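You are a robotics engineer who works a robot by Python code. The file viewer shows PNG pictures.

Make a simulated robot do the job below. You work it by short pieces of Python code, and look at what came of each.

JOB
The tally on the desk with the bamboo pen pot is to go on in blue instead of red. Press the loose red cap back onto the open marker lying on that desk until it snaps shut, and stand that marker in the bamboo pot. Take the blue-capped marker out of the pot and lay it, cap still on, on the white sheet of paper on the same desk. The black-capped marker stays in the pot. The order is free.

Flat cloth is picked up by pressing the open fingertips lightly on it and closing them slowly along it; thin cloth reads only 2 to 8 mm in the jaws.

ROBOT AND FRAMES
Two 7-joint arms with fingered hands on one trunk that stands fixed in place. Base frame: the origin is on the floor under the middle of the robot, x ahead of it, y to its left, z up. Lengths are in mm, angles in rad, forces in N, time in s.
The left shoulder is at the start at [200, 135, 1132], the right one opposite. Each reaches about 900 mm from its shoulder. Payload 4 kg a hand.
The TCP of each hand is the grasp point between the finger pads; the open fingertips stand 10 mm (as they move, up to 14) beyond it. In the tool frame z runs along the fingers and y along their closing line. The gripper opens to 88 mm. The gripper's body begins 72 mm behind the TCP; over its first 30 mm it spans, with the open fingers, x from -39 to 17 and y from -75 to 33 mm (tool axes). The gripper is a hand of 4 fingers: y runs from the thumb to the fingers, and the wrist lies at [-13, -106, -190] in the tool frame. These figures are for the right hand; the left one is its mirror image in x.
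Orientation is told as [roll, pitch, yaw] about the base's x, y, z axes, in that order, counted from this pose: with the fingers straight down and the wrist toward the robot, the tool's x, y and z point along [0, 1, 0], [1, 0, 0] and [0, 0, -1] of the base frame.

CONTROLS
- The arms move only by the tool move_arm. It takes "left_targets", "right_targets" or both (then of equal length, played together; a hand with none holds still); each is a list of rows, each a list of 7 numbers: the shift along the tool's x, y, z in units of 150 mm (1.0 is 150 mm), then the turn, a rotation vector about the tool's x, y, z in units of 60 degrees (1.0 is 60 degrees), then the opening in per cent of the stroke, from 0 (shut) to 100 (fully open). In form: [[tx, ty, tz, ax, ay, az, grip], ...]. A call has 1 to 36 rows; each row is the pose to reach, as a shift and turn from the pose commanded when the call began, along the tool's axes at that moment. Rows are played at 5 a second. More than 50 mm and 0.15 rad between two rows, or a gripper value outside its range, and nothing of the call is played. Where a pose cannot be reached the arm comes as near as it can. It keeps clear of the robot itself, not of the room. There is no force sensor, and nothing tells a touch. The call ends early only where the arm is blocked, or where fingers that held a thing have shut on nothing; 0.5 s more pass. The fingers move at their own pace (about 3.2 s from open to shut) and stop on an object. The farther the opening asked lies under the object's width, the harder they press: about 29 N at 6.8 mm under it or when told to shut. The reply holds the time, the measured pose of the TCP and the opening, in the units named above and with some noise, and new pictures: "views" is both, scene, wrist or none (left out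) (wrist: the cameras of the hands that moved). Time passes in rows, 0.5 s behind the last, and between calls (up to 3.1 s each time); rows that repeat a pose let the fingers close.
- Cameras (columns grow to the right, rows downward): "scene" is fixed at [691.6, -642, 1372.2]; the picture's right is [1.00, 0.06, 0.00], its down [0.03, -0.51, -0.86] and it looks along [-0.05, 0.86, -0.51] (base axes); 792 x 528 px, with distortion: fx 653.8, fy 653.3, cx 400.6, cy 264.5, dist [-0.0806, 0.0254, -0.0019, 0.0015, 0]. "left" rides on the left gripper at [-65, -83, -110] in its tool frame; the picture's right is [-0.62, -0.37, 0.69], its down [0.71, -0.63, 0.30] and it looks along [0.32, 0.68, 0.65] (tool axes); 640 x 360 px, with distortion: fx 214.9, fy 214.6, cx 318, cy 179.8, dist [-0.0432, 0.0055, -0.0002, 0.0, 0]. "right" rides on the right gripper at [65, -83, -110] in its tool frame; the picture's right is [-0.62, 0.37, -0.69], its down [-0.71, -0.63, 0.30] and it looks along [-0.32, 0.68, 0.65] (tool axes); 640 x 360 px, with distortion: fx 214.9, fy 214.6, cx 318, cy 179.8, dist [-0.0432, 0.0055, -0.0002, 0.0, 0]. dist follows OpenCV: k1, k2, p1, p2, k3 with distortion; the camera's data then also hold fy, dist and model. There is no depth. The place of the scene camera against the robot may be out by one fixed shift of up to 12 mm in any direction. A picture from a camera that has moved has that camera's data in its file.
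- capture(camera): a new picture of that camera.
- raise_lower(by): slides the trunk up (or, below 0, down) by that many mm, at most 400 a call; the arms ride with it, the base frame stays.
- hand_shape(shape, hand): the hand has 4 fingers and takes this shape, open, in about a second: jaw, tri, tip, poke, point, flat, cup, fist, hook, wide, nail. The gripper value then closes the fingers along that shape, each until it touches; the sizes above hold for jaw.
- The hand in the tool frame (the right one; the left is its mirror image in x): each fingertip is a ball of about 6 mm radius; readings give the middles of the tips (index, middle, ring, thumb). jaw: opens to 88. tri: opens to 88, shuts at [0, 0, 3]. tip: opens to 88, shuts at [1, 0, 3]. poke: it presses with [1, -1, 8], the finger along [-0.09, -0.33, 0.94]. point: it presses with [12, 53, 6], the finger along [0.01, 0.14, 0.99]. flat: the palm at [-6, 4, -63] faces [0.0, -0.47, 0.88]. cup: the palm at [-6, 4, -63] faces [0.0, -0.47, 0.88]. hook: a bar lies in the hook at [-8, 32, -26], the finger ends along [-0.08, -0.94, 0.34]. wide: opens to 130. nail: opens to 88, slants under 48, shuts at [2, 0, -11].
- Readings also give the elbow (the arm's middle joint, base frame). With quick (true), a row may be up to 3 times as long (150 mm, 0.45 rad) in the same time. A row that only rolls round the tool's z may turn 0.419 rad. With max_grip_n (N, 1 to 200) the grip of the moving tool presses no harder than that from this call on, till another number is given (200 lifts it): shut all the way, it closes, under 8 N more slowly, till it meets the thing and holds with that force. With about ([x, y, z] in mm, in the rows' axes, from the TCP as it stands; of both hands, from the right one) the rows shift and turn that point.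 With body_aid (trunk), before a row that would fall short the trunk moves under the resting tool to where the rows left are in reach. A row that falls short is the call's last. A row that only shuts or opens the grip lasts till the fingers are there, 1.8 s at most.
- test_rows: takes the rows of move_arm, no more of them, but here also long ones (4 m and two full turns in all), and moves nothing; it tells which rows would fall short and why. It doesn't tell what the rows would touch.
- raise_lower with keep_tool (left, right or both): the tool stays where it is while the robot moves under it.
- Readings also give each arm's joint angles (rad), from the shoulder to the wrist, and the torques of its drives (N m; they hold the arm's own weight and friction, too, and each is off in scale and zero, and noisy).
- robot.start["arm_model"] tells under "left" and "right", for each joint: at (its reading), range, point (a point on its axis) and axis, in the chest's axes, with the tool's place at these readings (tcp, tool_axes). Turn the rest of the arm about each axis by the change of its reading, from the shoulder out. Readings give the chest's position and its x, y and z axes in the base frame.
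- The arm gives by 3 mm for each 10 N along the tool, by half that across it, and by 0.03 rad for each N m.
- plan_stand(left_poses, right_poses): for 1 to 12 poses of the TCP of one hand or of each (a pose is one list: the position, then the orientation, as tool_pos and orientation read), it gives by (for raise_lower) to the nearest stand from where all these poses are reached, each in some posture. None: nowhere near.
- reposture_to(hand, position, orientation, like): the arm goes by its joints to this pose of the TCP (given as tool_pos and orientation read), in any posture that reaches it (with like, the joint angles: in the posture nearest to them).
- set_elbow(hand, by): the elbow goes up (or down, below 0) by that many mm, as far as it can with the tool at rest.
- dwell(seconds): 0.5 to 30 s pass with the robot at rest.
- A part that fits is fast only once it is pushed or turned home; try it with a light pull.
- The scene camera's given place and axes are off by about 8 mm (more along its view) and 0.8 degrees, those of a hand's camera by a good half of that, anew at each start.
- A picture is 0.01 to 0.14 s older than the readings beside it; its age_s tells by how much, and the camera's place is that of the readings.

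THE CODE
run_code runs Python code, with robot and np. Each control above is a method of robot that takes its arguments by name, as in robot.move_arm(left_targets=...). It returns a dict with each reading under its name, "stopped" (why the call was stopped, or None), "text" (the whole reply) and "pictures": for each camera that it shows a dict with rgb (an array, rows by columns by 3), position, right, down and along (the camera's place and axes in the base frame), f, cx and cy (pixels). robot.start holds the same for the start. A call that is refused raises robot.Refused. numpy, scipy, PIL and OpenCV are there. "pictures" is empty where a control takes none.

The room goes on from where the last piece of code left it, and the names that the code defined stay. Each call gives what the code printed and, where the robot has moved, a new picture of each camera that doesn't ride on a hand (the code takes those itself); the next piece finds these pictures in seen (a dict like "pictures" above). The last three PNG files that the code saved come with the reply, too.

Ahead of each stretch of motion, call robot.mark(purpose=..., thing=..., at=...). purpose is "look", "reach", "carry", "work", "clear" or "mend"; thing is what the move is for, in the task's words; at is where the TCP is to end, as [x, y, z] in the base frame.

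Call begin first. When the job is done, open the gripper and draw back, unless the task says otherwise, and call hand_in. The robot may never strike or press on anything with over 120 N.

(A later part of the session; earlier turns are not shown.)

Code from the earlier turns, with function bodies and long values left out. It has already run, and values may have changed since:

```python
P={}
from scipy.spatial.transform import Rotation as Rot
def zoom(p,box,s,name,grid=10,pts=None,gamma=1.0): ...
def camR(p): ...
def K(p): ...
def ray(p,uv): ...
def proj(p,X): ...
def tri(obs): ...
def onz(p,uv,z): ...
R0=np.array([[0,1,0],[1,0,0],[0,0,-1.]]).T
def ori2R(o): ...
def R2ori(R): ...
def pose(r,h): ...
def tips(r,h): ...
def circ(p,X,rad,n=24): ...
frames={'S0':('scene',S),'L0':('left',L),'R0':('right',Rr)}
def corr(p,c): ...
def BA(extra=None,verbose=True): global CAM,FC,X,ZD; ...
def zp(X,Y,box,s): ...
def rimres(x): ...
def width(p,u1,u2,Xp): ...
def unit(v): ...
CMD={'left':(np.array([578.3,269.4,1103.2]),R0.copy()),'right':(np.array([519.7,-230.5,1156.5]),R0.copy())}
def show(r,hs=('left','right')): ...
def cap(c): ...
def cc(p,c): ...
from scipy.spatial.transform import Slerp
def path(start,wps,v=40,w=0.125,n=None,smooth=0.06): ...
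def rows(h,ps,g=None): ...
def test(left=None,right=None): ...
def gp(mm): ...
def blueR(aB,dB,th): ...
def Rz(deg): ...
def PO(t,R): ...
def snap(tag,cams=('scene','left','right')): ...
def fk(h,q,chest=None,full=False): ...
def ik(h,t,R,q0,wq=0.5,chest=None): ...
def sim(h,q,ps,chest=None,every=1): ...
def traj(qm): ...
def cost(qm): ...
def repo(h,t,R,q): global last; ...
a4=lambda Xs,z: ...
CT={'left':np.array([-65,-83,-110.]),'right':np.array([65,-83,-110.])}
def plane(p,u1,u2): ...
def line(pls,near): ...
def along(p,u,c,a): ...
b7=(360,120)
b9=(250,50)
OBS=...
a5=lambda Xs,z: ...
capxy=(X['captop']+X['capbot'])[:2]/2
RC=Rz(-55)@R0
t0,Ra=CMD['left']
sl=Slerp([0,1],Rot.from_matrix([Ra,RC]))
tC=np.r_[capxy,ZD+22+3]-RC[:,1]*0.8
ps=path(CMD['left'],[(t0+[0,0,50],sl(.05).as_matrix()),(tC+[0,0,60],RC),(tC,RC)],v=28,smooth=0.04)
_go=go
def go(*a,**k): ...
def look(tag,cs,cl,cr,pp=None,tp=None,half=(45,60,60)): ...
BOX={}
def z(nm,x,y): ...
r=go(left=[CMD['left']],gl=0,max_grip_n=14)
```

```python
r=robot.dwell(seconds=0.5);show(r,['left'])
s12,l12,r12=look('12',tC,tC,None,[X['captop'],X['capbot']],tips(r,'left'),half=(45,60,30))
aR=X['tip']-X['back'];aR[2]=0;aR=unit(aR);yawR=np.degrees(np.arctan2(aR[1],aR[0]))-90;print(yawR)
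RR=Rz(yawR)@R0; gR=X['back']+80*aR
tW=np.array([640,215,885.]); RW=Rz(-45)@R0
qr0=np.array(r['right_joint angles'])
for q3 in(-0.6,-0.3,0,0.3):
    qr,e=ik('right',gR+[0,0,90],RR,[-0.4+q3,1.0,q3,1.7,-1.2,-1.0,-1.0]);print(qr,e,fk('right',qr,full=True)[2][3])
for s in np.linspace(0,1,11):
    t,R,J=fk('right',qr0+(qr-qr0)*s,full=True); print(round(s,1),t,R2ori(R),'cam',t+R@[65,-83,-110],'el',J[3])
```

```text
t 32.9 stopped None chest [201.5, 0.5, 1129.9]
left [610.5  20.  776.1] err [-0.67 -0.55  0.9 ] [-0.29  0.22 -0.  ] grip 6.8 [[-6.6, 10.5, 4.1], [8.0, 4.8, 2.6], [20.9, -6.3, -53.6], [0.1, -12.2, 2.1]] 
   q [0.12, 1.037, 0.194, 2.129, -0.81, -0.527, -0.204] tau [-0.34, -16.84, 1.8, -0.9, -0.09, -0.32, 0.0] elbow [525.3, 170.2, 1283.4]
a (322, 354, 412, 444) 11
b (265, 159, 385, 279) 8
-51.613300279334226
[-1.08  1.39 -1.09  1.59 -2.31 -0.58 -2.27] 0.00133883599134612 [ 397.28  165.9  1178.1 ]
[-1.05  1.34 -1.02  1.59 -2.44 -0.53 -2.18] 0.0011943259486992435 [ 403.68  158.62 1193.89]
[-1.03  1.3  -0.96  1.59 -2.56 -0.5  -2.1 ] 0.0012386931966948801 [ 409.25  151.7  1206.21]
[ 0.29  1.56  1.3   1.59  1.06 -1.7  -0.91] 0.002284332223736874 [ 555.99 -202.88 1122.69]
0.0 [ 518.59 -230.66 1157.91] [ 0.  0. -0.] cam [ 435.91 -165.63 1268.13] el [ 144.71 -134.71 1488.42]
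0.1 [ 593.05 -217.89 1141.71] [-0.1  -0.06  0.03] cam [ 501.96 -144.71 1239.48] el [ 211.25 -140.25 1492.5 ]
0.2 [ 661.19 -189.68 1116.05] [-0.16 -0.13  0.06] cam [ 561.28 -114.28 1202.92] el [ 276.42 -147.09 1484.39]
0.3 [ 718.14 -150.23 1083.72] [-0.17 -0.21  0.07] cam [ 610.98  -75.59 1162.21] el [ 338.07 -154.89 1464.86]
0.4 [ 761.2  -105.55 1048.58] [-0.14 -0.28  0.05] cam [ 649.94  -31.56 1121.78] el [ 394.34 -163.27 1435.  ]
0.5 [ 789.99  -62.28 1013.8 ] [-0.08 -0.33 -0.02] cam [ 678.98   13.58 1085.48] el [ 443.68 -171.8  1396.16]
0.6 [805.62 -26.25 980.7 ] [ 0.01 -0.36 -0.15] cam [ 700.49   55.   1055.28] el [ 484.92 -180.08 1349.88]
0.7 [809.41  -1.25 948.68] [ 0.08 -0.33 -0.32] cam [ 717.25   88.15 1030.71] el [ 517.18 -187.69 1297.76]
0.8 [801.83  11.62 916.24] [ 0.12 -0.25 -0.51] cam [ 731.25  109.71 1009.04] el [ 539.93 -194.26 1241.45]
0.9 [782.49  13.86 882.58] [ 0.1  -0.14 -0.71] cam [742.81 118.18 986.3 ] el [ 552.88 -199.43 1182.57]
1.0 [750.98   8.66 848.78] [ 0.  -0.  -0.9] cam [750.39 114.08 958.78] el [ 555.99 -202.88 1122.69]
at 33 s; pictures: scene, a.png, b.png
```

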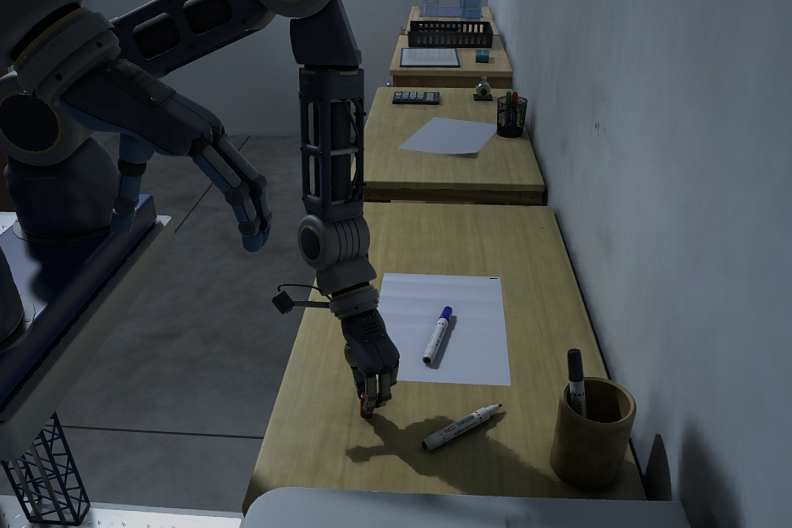

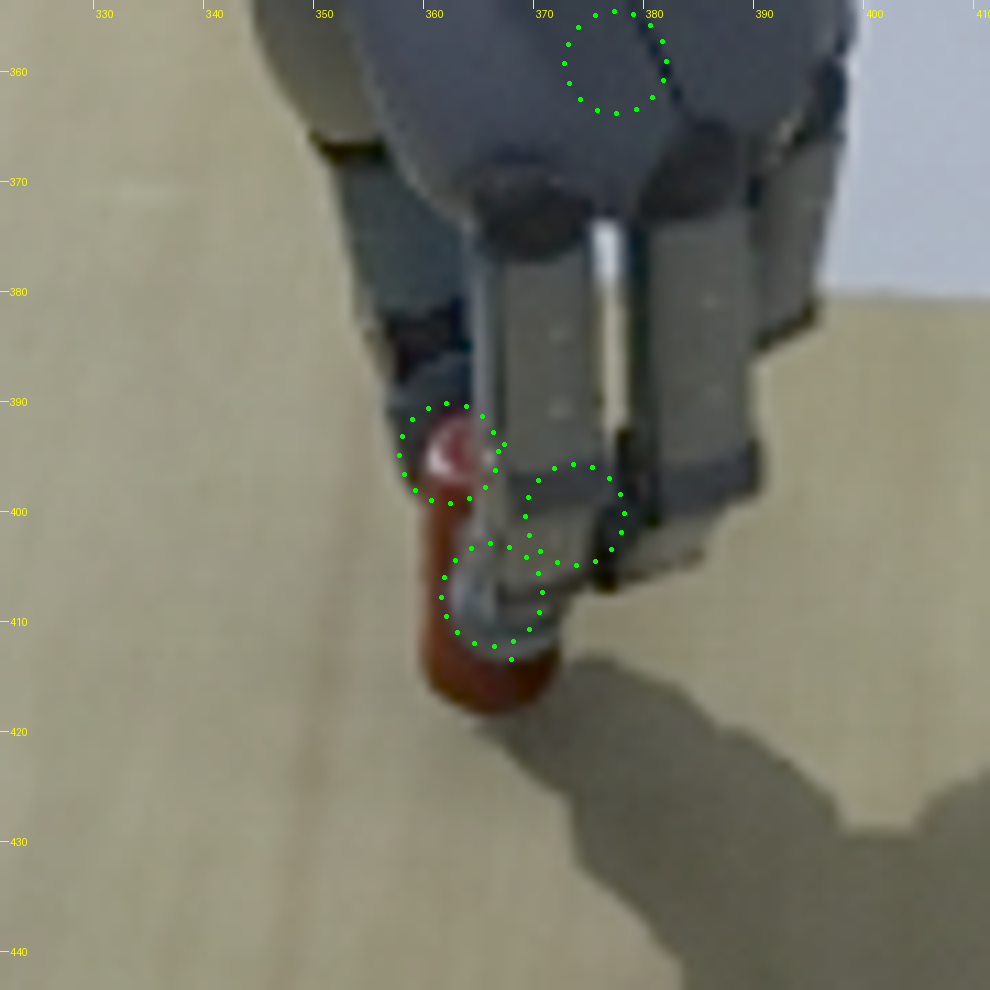

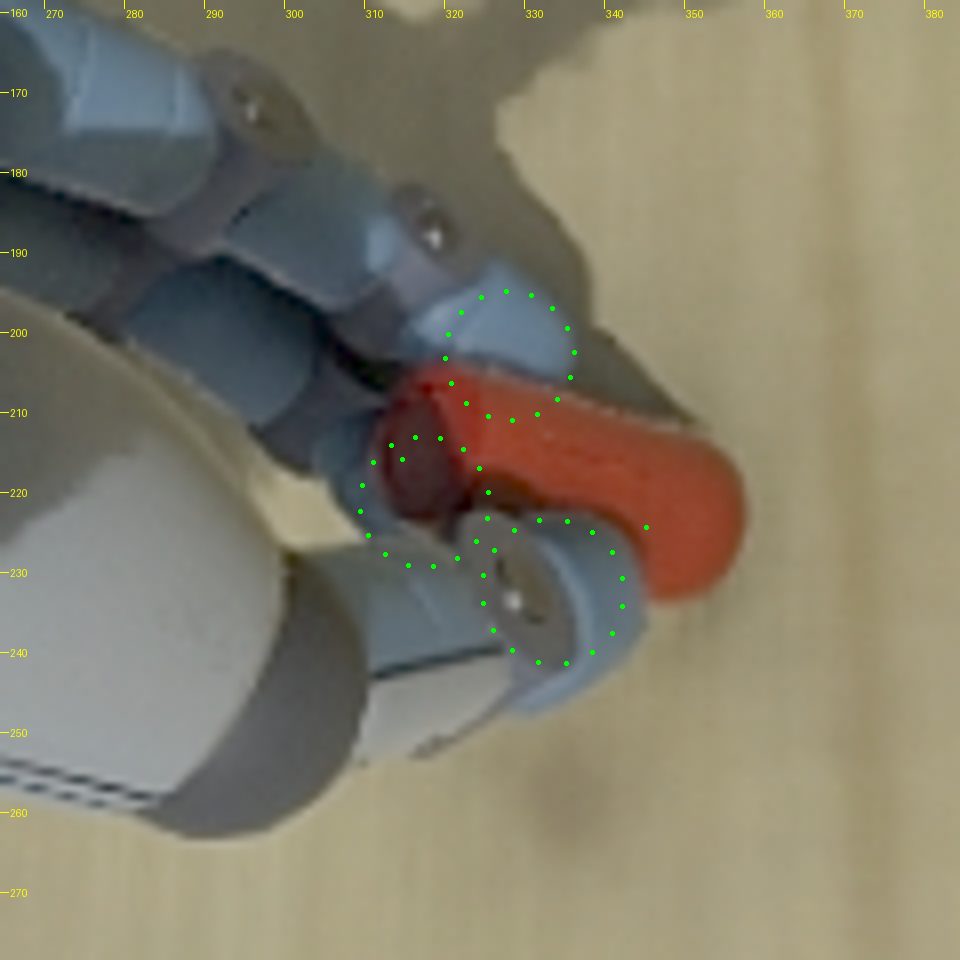

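```python
for q3 in(0.0,0.3,0.6):
    qr,e=ik('right',gR+[0,0,80],RR,[-0.5+.7*q3,1.1,q3,1.6,1.3,-1.1,-0.3]);print(qr,e,fk('right',qr,full=True)[2][3])
qr,e=ik('right',gR+[0,0,80],RR,[-0.3,1.1,0.25,1.6,1.3,-1.1,-0.3])
for s in np.linspace(0,1,11):
    t,R,J=fk('right',qr0+(qr-qr0)*s,full=True); print(round(s,1),t,R2ori(R),'cam',t+R@[65,-83,-110],'el',J[3])
def upR(yaw):
    y=np.array([np.cos(np.radians(yaw)),np.sin(np.radians(yaw)),0]);x=np.array([0,0,1.]);return np.array([x,y,np.cross(x,y)]).T
RU=upR(-42); tU=np.array([740,25,ZD+80])
q=sim('right',qr,[(gR,RR)]+path((gR,RR),[(gR+[0,0,50],RR),(tU+[0,0,25],RU)],n=8)+[(tU,RU)])
print(tU+RU@[-13,-106,-190],tU+RU@CT['right'])
psL=path(CMD['left'],[(tC+[0,0,50],RC),(tW,RW)],v=28)
q=sim('left',np.array(r['left_joint angles']),psL+[(tU+[0,0,90],RW),(tU+[0,0,45],RW)],every=3)
test(left=psL)
```

```text
[-0.2   1.06  0.33  1.58  1.76 -0.92 -0.77] 0.0015406801230334892 [ 522.75  -55.16 1275.37]
[-0.1   1.1   0.49  1.58  1.65 -1.03 -0.75] 0.0012248793043171174 [ 533.2   -83.27 1263.92]
[-0.    1.16  0.65  1.58  1.54 -1.14 -0.75] 0.0010045288377239503 [ 542.29 -110.65 1247.64]
0.0 [ 518.59 -230.66 1157.91] [ 0.  0. -0.] cam [ 435.91 -165.63 1268.13] el [ 144.71 -134.71 1488.42]
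0.1 [ 582.55 -219.41 1156.45] [-0.   -0.07 -0.04] cam [ 494.43 -150.25 1259.73] el [ 193.82 -140.42 1492.6 ]
0.2 [ 642.2  -201.49 1147.93] [ 0.   -0.14 -0.09] cam [ 550.49 -128.82 1245.51] el [ 243.08 -143.34 1490.06]
0.3 [ 695.28 -178.33 1131.92] [ 0.03 -0.19 -0.15] cam [ 602.28 -102.24 1225.6 ] el [ 291.49 -143.4  1480.93]
0.4 [ 739.81 -151.65 1108.24] [ 0.06 -0.23 -0.22] cam [ 648.28  -71.8  1200.22] el [ 338.05 -140.64 1465.44]
0.5 [ 774.13 -123.15 1076.91] [ 0.1  -0.24 -0.31] cam [ 687.29  -39.   1169.6 ] el [ 381.8  -135.23 1443.97]
0.6 [ 796.79  -94.33 1038.32] [ 0.13 -0.23 -0.42] cam [ 718.38   -5.36 1133.97] el [ 421.89 -127.4  1416.96]
0.7 [806.58 -66.27 993.32] [ 0.15 -0.19 -0.53] cam [ 740.83   27.75 1093.57] el [ 457.55 -117.49 1384.97]
0.8 [802.5  -39.62 943.41] [ 0.14 -0.14 -0.65] cam [ 754.     59.19 1048.77] el [ 488.11 -105.91 1348.62]
0.9 [783.96 -14.63 890.89] [ 0.09 -0.07 -0.77] cam [ 757.35   88.14 1000.18] el [ 513.03  -93.11 1308.62]
1.0 [750.98   8.66 838.78] [ 0.  -0.  -0.9] cam [750.39 114.08 948.78] el [ 531.9  -79.6 1265.7]
[750.98   8.66 758.78] [-0.15  1.27  0.42  1.48  1.58 -0.97 -0.67] 0.0 [ 548.34  -65.43 1203.73]
[750.81   8.92 789.23] [-0.14  1.2   0.43  1.54  1.58 -0.96 -0.66] 0.0 [ 542.76  -72.17 1230.97]
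[749.55  10.79 814.53] [-0.08  1.1   0.45  1.72  1.36 -0.88 -0.38] 0.0 [ 534.93  -91.27 1262.42]
[747.79  13.41 822.26] [ 0.04  1.11  0.53  1.88  0.94 -0.91  0.04] 0.0 [ 538.15 -130.22 1261.2 ]
[746.03  16.03 829.71] [ 0.17  1.18  0.6   1.99  0.55 -1.06  0.34] 0.0 [ 543.86 -170.6  1239.57]
[744.27  18.65 837.17] [ 0.25  1.28  0.62  2.04  0.21 -1.23  0.56] 0.0 [ 548.23 -201.81 1205.68]
[742.5   21.28 844.62] [ 0.3   1.39  0.61  2.04 -0.08 -1.4   0.72] 0.0 [ 550.28 -221.23 1165.63]
[740.81  23.79 851.77] [ 0.32  1.5   0.58  1.97 -0.31 -1.55  0.86] 0.0 [ 550.11 -228.6  1125.68]
[740.   25.  855.2] [ 0.32  1.55  0.57  1.93 -0.41 -1.61  0.92] 0.0 [ 549.27 -228.82 1106.53]
[740.   25.  830.2] [ 0.3   1.61  0.55  1.86 -0.44 -1.61  0.94] 0.0 [ 548.51 -223.64 1085.11]
[534.09 -45.27 817.2 ] [604.71  -1.21 895.2 ]
[611.17  20.56 784.16] [ 0.12  1.02  0.2   2.14 -0.81 -0.52 -0.2 ] 0.0 [ 524.4   167.31 1289.22]
[615.14  47.32 833.23] [ 0.25  0.88  0.27  2.19 -0.94 -0.43 -0.09] 0.0 [ 494.6   199.62 1331.79]
[625.59 117.79 855.1 ] [ 0.48  0.84  0.34  2.17 -1.24 -0.36  0.1 ] 0.0 [ 464.59  258.95 1345.35]
[636.06 188.43 876.83] [ 0.59  0.79  0.28  2.11 -1.63 -0.41  0.46] 0.0 [ 439.52  282.23 1359.62]
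[740.   25.  920.2] [ 0.11  0.78  0.22  1.83 -1.78 -0.29  1.09] 0.0 [ 478.85  157.39 1361.06]
[740.   25.  875.2] [ 0.12  0.88  0.23  1.81 -1.52 -0.27  0.79] 0.0 [ 500.95  162.61 1330.77]
every row is in reach
left fingertips at the last pose, as now bent (base frame): [[643.0, 202.0, 881.0], [649.0, 217.0, 882.0], [650.0, 234.0, 939.0], [631.0, 223.0, 883.0]]
at 33 s; pictures: scene
```

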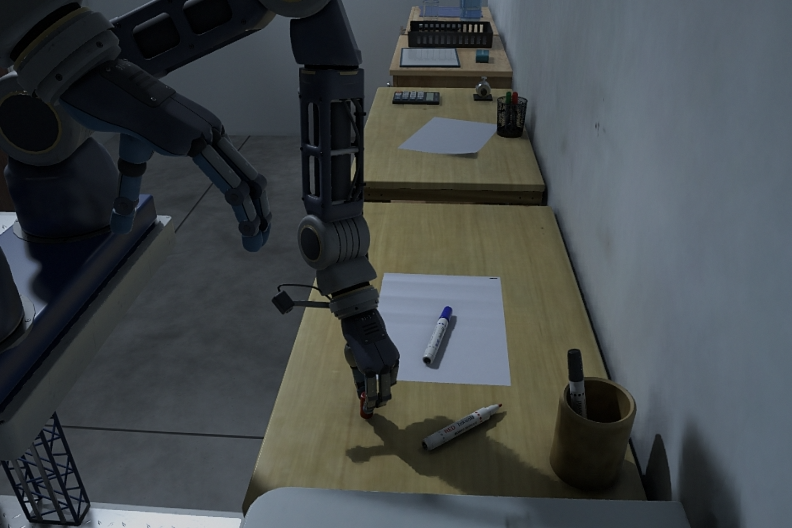

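```python
tW=np.array([635,220,850.])
psL=path(CMD['left'],[(tC+[0,0,35],RC),(tW,RC)],v=30)
tr=test(left=psL)
assert 'every row' in tr['text']
robot.mark(purpose='carry',thing='red cap',at=[*map(float,tW)])
r=go(left=psL,gl=0)
assert r['left_grip_width']>4
preR=gR+[-12,5,90]
qr,e=ik('right',preR,RR,qr)
robot.mark(purpose='reach',thing='open red marker',at=[*map(float,gR)])
r=repo('right',preR,RR,qr); rd13=r; show(r,['left'])
s13,l13,r13=look('13',tW,tW,gR-15*aR,[X['tip'],X['back'],gR],None,half=(45,60,80))
```

```text
every row is in reach
left fingertips at the last pose, as now bent (base frame): [[635.0, 207.0, 846.0], [644.0, 220.0, 847.0], [649.0, 237.0, 904.0], [628.0, 230.0, 848.0]]
t 35.3 stopped None chest [201.5, 0.8, 1130.3]
left [635.8 222.2 850.4] err [0.8 2.2 0.4] [ 0.1   0.35 -0.  ] grip 6.9 [[-8.0, 10.4, 3.2], [7.1, 5.3, 3.6], [20.5, -2.7, -54.7], [0.6, -12.4, 2.4]] 
   q [0.565, 0.871, 0.157, 1.988, -1.892, -0.546, 0.539] tau [-0.51, -17.38, 1.27, -2.3, 0.16, -0.29, -0.04] elbow [455.9, 288.4, 1332.0]
t 39.4 stopped None chest [201.3, 0.2, 1130.8]
right [740.7  12.7 849.5] err [ 1.72 -0.96  0.72] [-0.14  0.18  0.22] grip 87.8 [[5.1, 48.9, 3.0], [-8.8, 50.0, 2.6], [-22.8, 49.8, 0.1], [0.5, -49.7, 1.5]] 
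   q [-0.127, 1.058, 0.473, 1.627, 1.679, -1.016, -0.735] tau [0.63, -20.08, 2.91, -3.07, -0.22, -0.33, -0.13] elbow [526.8, -77.4, 1282.0]
t 39.4 stopped None chest [201.3, 0.2, 1130.8]
left [635.6 222.1 850.1] err [0.6 2.1 0.1] [ 0.1   0.35 -0.  ] grip 6.0 [[-6.7, 9.8, 2.6], [7.7, 6.0, 5.0], [20.5, -2.7, -54.7], [1.8, -10.7, 2.6]] 
   q [0.565, 0.871, 0.159, 1.991, -1.887, -0.543, 0.534] tau [-0.29, -17.37, 1.56, -2.61, 0.12, -0.36, -0.04] elbow [453.4, 291.3, 1336.1]
a (350, 228, 440, 318) 11
b (265, 156, 385, 276) 8
c (187, 157, 347, 317) 6
at 39 s; pictures: scene, a.png, b.png, c.png
```

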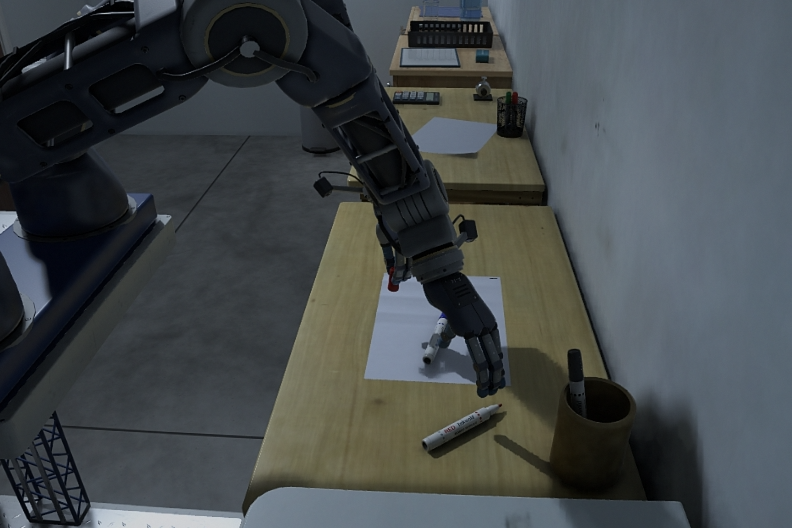

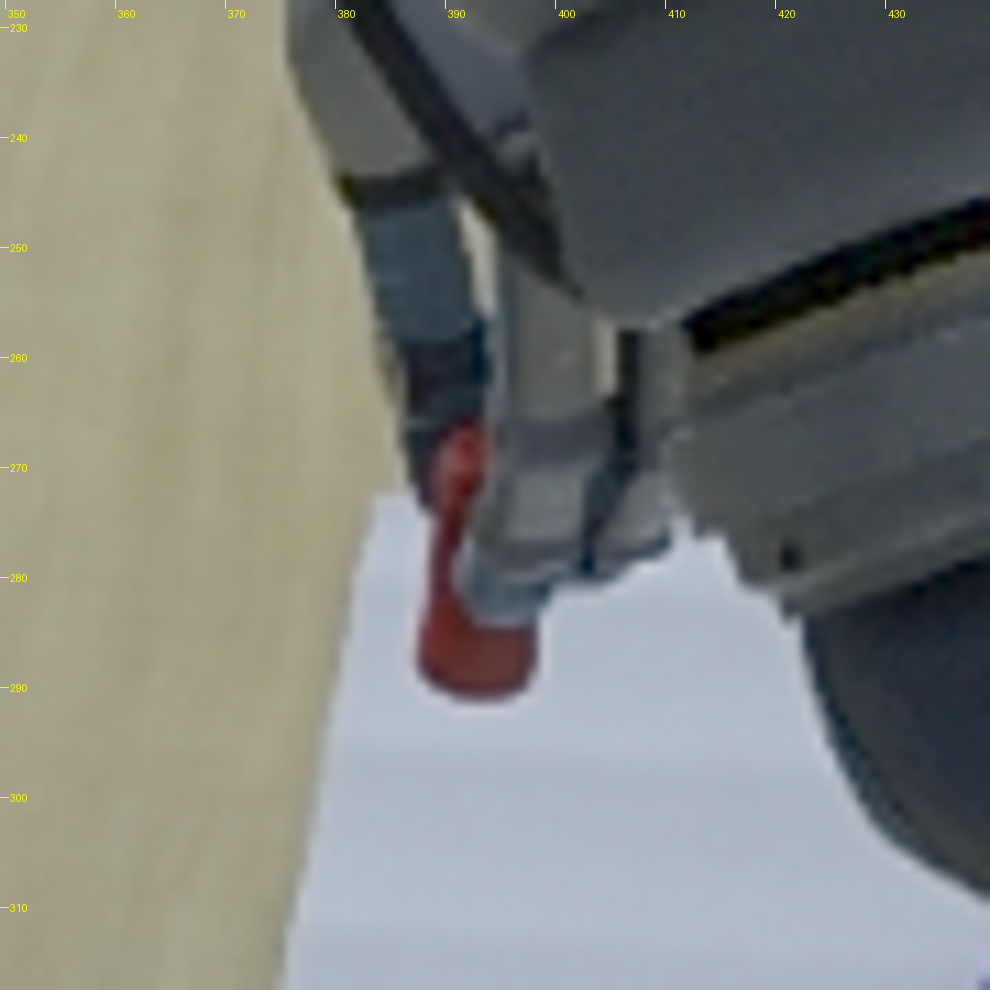

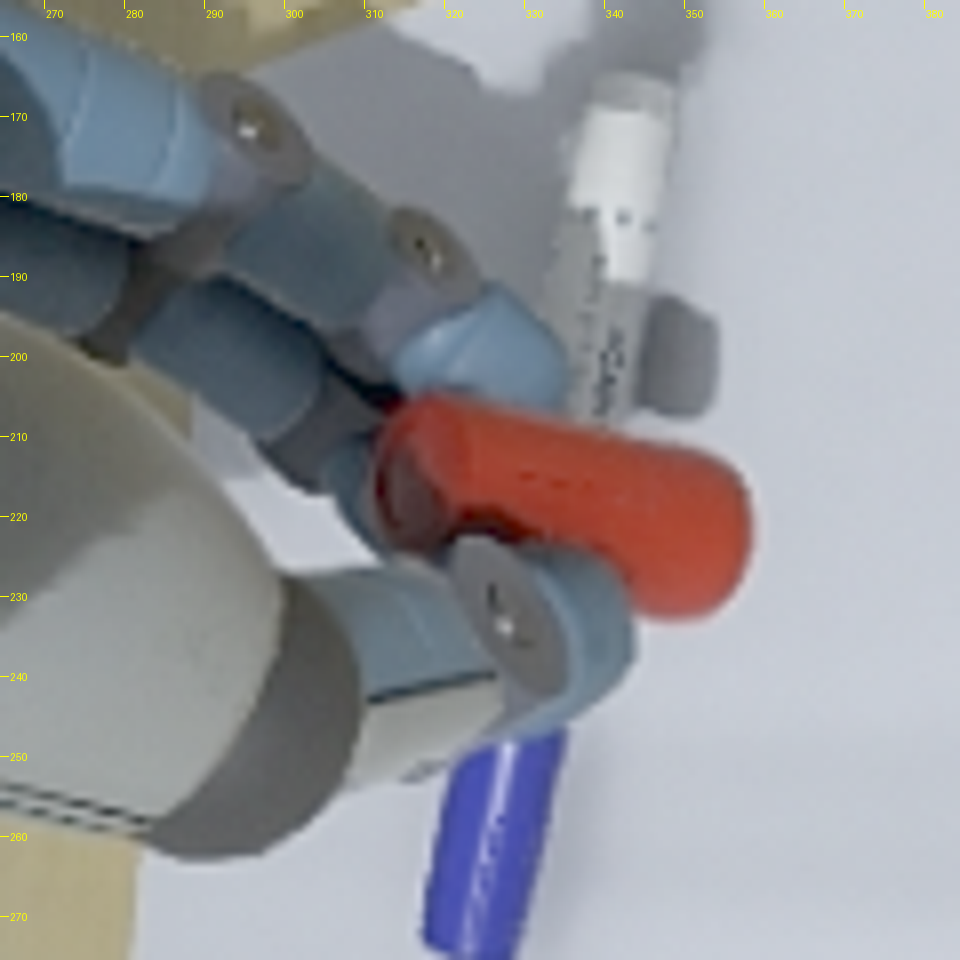

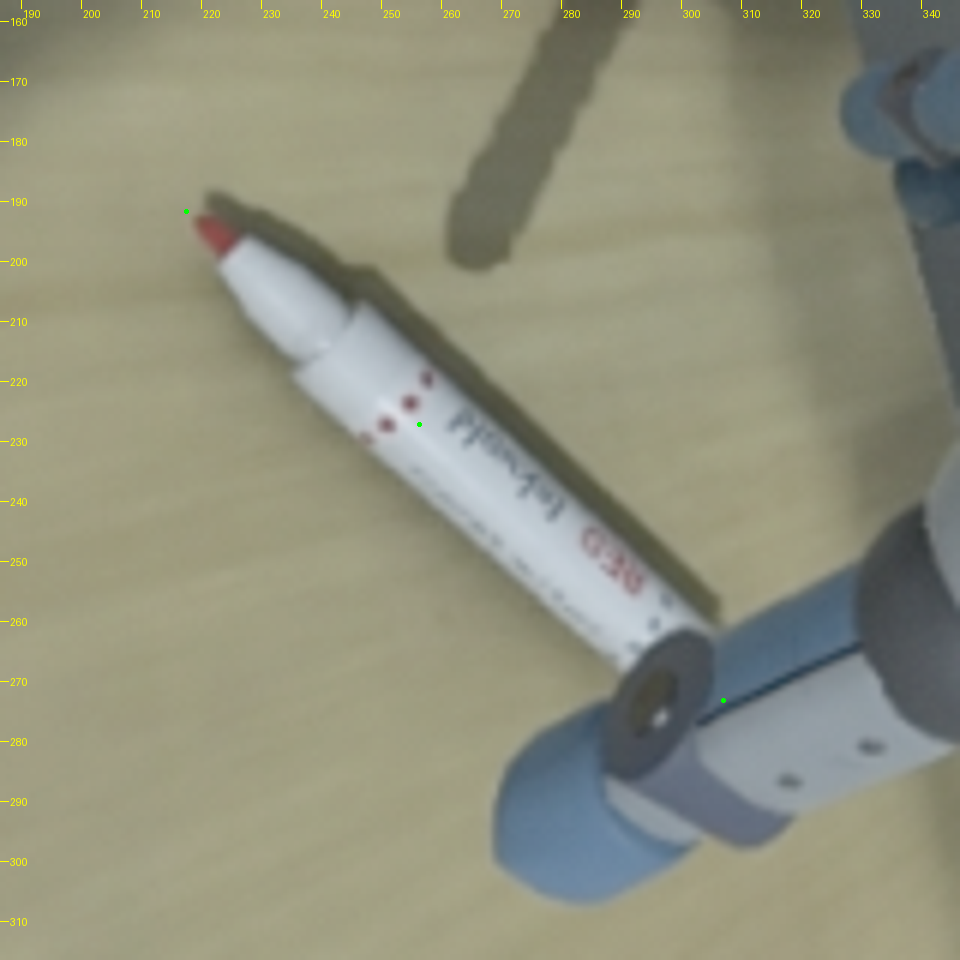

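```python
tR=np.r_[gR[:2],ZD+8.25+2.8]
print('cam tcp',P['right13']['position']-RR@CT['right']-preR)
ps=path(CMD['right'],[(tR+[0,0,35],RR),(tR,RR)],n=12)
tr=test(right=ps+path((tR,RR),[(tR+[0,0,60],RR),(tU+[0,0,25],RU),(tU,RU)],n=22))
r=go(right=ps,gr=gp(27)); rd14=r
s14,l14,r14=look('14',tR,tR,tR,[X['tip'],X['back'],gR],tips(r,'right'),half=(45,40,60))
print('cam tcp',P['right14']['position']-RR@CT['right']-tR)
```

```text
cam tcp [ 0.01 -0.28 -0.58]
every row is in reach
right fingertips at the last pose, as now bent (base frame): [[778.0, -6.0, 835.0], [779.0, -6.0, 821.0], [777.0, -8.0, 807.0], [703.0, 59.0, 830.0]]
t 42.2 stopped None chest [201.4, 0.2, 1130.8]
right [751.    9.3 762.5] err [0.02 0.64 1.25] [-0.14  0.18  0.22] grip 26.2 [[5.4, 18.9, 3.3], [-9.2, 19.0, 2.0], [-22.5, 20.0, -0.1], [-0.1, -20.4, 2.8]] 
   q [-0.164, 1.26, 0.405, 1.484, 1.59, -0.96, -0.674] tau [0.23, -21.11, 2.39, -3.09, -0.35, -0.41, -0.05] elbow [546.5, -62.5, 1207.9]
a (428, 373, 518, 463) 11
b (273, 72, 353, 152) 12
c (257, 166, 377, 286) 8
cam tcp [0.11 0.52 0.85]
at 42 s; pictures: scene, a.png, b.png, c.png
```

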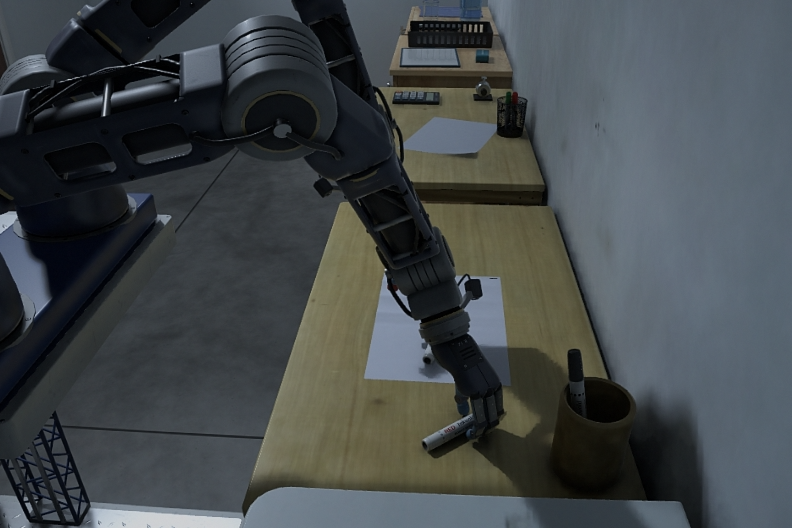

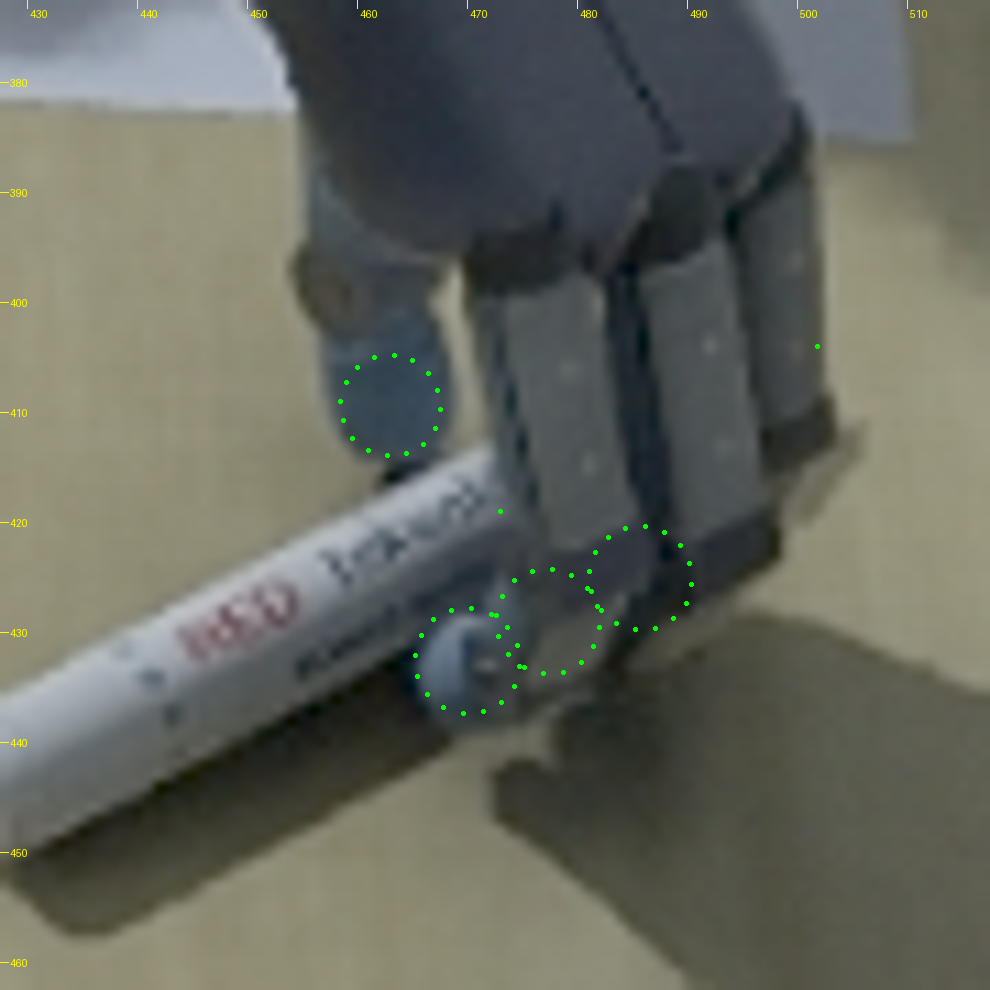

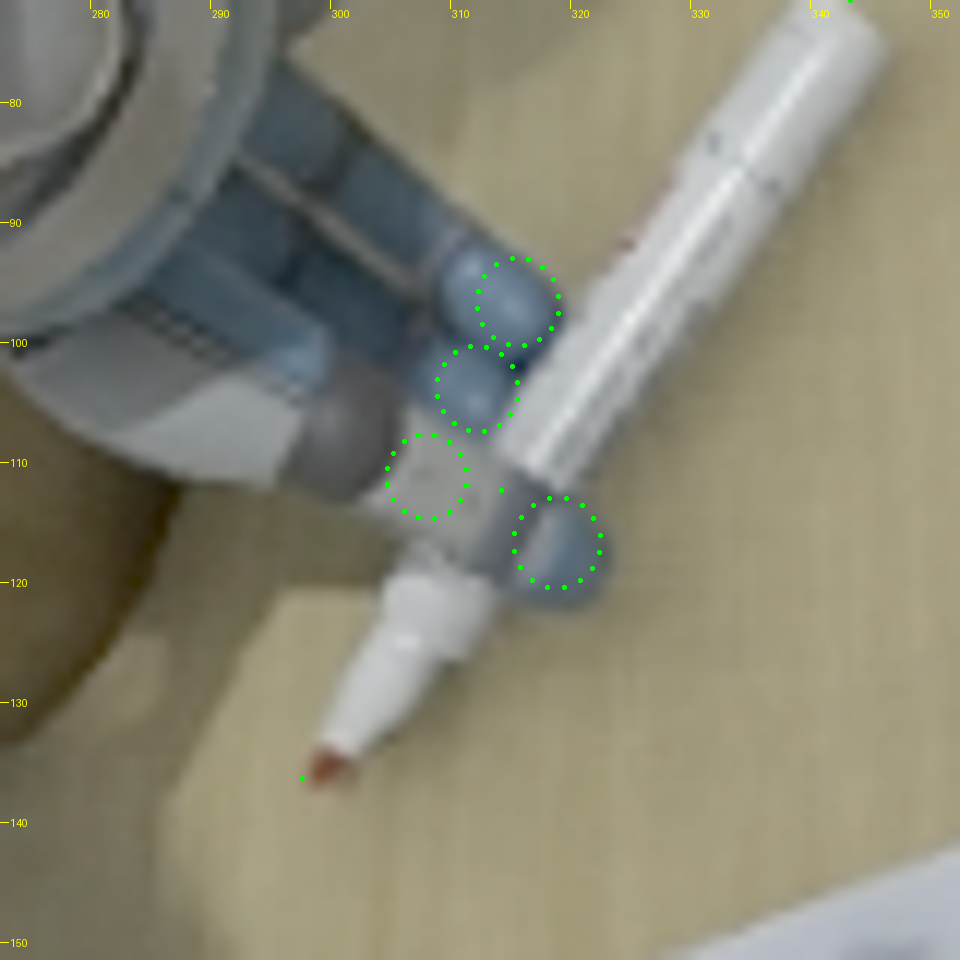

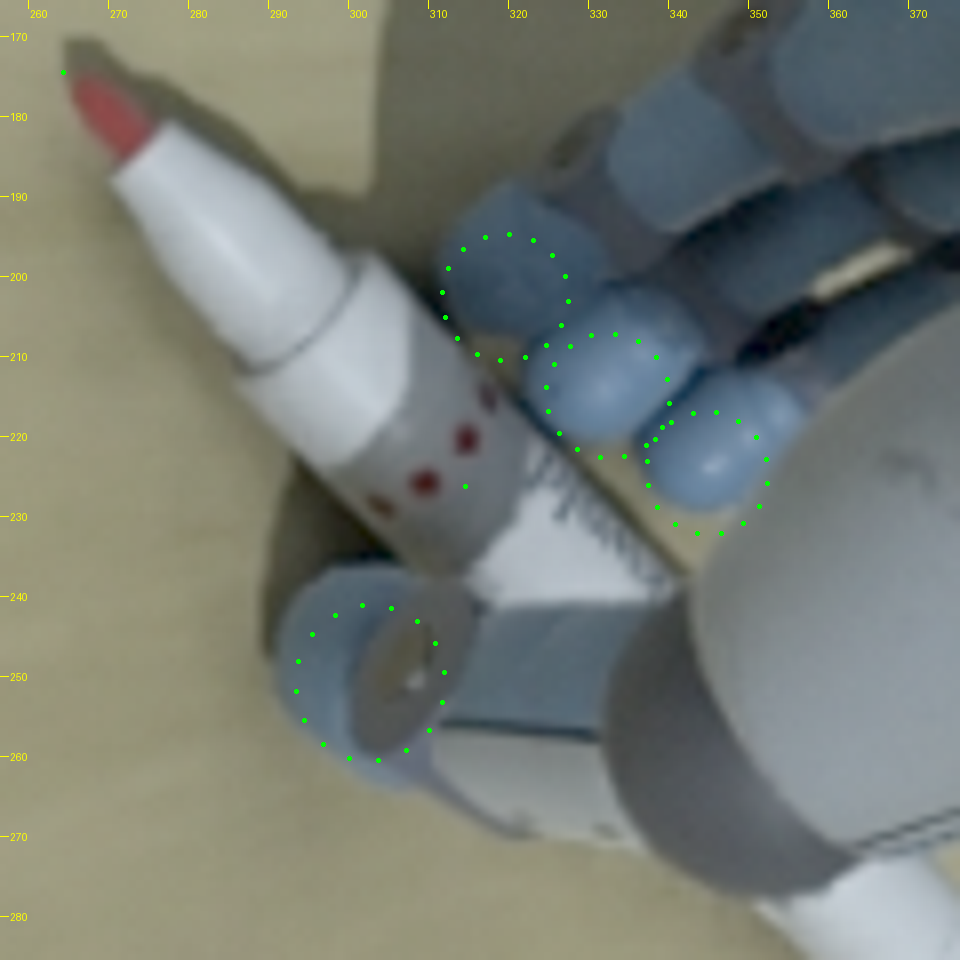

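```python
tR2=tR+[0,0,-1.3]
r=go(right=[(tR2,RR)]*2,gr=[gp(22),0],max_grip_n=14); show(r,['left'])
s15,l15,r15=look('15',tR,tR,tR,[X['tip'],X['back'],gR],tips(r,'right'),half=(55,45,60))
```

```text
t 43.9 stopped None chest [201.4, 0.2, 1130.8]
right [751.   9. 762.] err [0.02 0.34 2.05] [-0.14  0.18  0.22] grip 11.6 [[4.9, 12.2, 2.8], [-10.2, 10.7, 2.8], [-22.8, 7.9, 0.0], [1.2, -11.1, 2.2]] 
   q [-0.164, 1.262, 0.403, 1.484, 1.59, -0.96, -0.672] tau [0.42, -21.11, 2.49, -3.07, -0.29, -0.37, -0.08] elbow [546.9, -65.5, 1208.3]
t 43.9 stopped None chest [201.4, 0.2, 1130.8]
left [635.6 222.1 850.1] err [0.6 2.1 0.1] [ 0.1   0.35 -0.  ] grip 7.1 [[-6.7, 9.8, 2.6], [7.0, 4.8, 4.2], [20.5, -2.7, -54.7], [-0.1, -12.4, 1.9]] 
   q [0.565, 0.871, 0.159, 1.991, -1.887, -0.543, 0.532] tau [-0.36, -17.15, 1.67, -2.6, 0.09, -0.37, -0.02] elbow [453.4, 291.3, 1336.1]
a (418, 363, 528, 473) 9
b (268, 67, 358, 157) 11
c (258, 163, 378, 283) 8
at 44 s; pictures: scene, a.png, b.png, c.png
```

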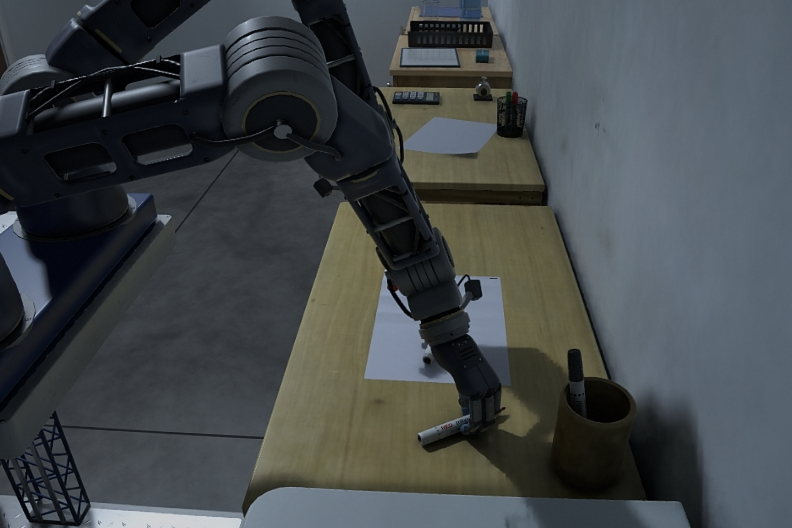

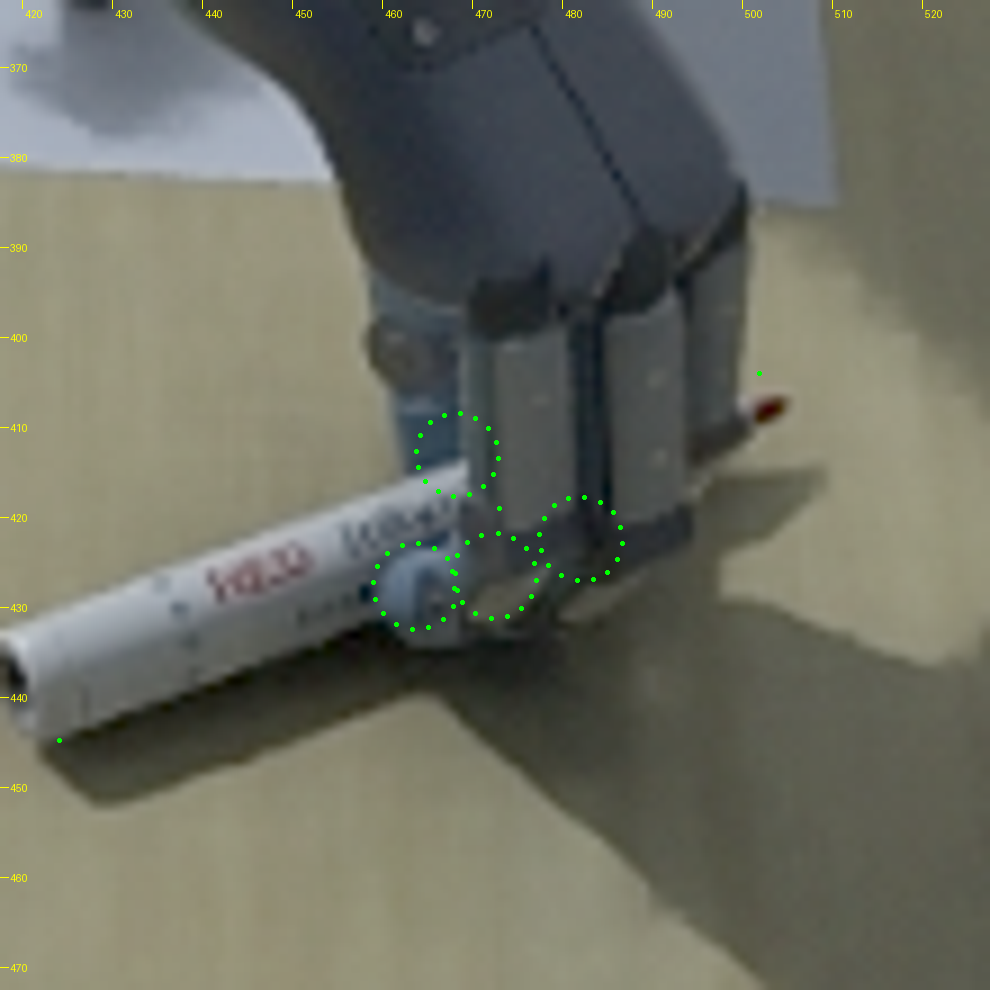

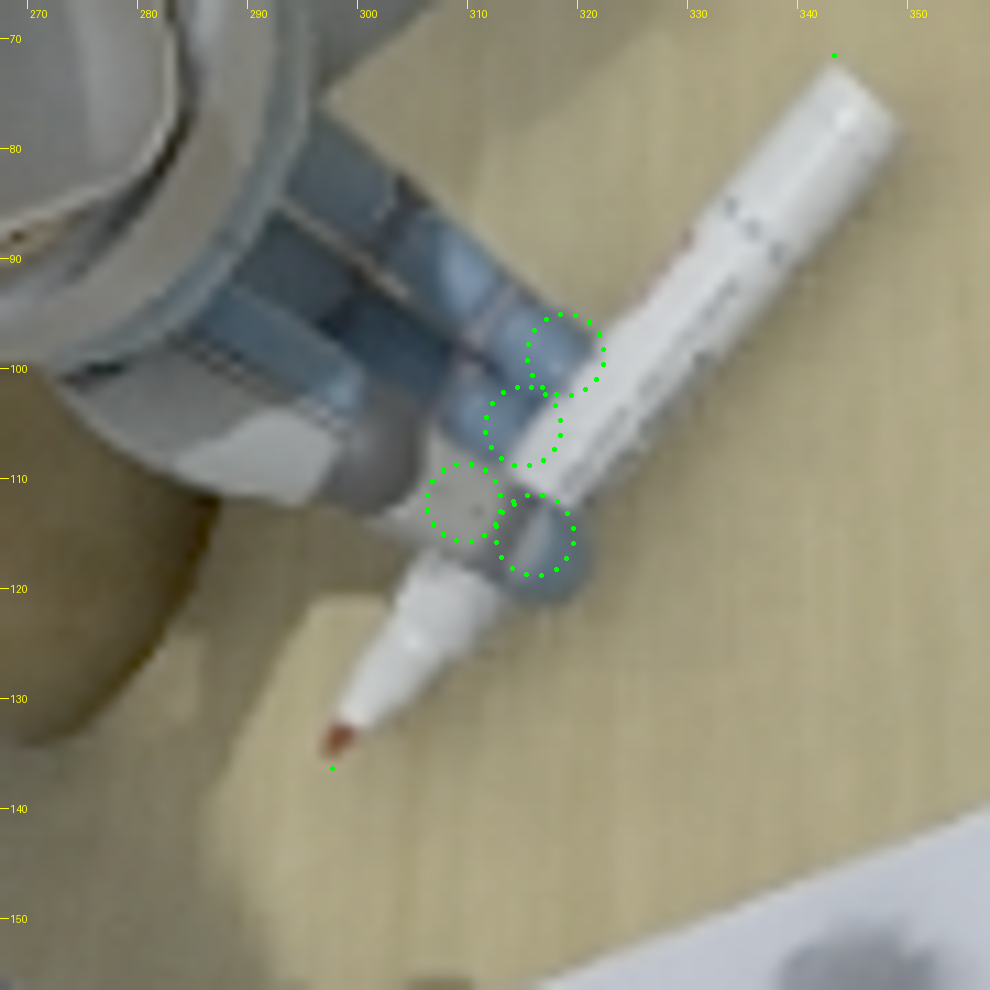

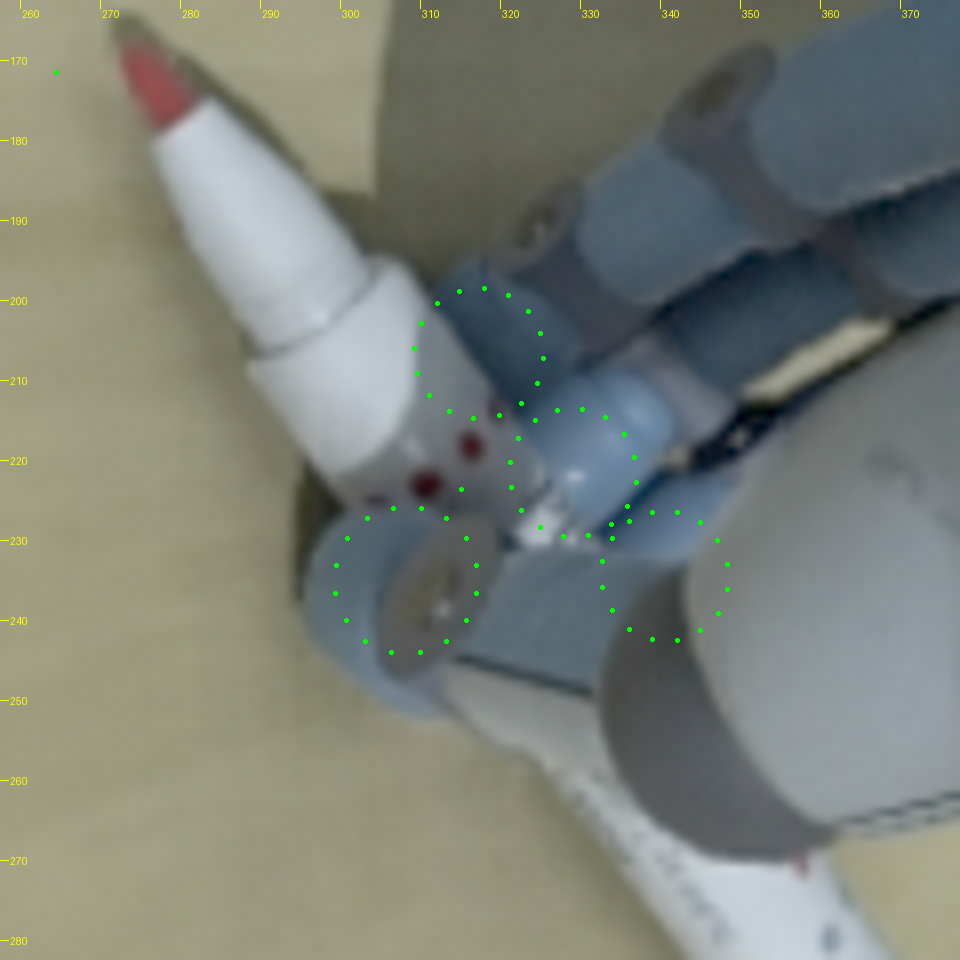

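```python
eb=tri([(s15,z('a',12,685)),(l15,z('b',866,95))]);et=tri([(s15,z('a',788,404)),(l15,z('b',326,753)),(r15,z('c',127,48))])
print(eb,et,np.linalg.norm(eb[0]-et[0]))
tnow=tR2+[0,0.5,1.0]
am=RR.T@unit(et[0]-eb[0]); print(am,RR.T@(et[0]-tnow),RR.T@(eb[0]-tnow))
def align(a,b):
    v=np.cross(a,b);return Rot.from_rotvec(unit(v)*np.arctan2(np.linalg.norm(v),a@b)).as_matrix()
RU0=upR(-42); RU=align(RU0@am,np.array([0,0,1.]))@RU0
tU=np.array([740,25,ZD+80]); print('wrist',tU+RU@[-13,-106,-190],'cam',tU+RU@CT['right'])
sl=Slerp([0,1],Rot.from_matrix([RR,RU]))
ps=path(CMD['right'],[(tR2+[0,0,22],RR),(np.r_[(tR2+tU)[:2]/2,ZD+85],sl(.5).as_matrix()),(tU+[0,0,15],RU)],v=20,w=0.125,smooth=.04)
bk=RR.T@(eb[0]-tnow)
print([(round((t+R@bk)[2])) for t,R in ps])
tr=test(right=ps+[(tU,RU)]); assert 'every row' in tr['text']
robot.mark(purpose='carry',thing='open red marker',at=[*map(float,tU)])
r=go(right=ps,gr=0); rd16=r
s16,l16,r16=look('16',tU,tU,tU+[0,0,15],None,None,half=(80,60,96))
```

```text
(array([682.14, -29.64, 758.16]), [0.9, 0.9]) (array([794.03,  34.09, 757.59]), [0.7, 1.3, 1.7]) 128.7625396848337
[0.99 0.15 0.  ] [49.22  7.19  3.36] [-78.05 -12.34   2.79]
wrist [536.58 -47.38 800.43] cam [597.96   4.53 881.37]
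[762, 771, 777, 777, 777, 776, 776, 776, 776, 775, 772, 769, 766, 765, 765, 765, 766, 766]
every row is in reach
right fingertips at the last pose, as now bent (base frame): [[750.0, 20.0, 837.0], [751.0, 19.0, 822.0], [749.0, 17.0, 809.0], [732.0, 34.0, 829.0]]
t 47.9 stopped None chest [201.9, -0.4, 1130.3]
right [740.4  25.6 846.6] err [0.4 0.6 1.4] [-0.25  0.09  0.16] grip 11.7 [[4.9, 11.0, 2.9], [-9.3, 9.7, 2.6], [-22.8, 7.9, 0.0], [-0.4, -12.7, 1.5]] 
   q [0.147, 1.527, 0.391, 1.857, -0.346, -1.763, 0.998] tau [0.82, -19.08, 3.28, 0.17, -0.3, -0.71, -0.15] elbow [559.4, -173.2, 1113.3]
a (387, 288, 547, 448) 6
b (225, 33, 345, 153) 8
c (223, 129, 415, 321) 5
at 48 s; pictures: scene, a.png, b.png, c.png
```

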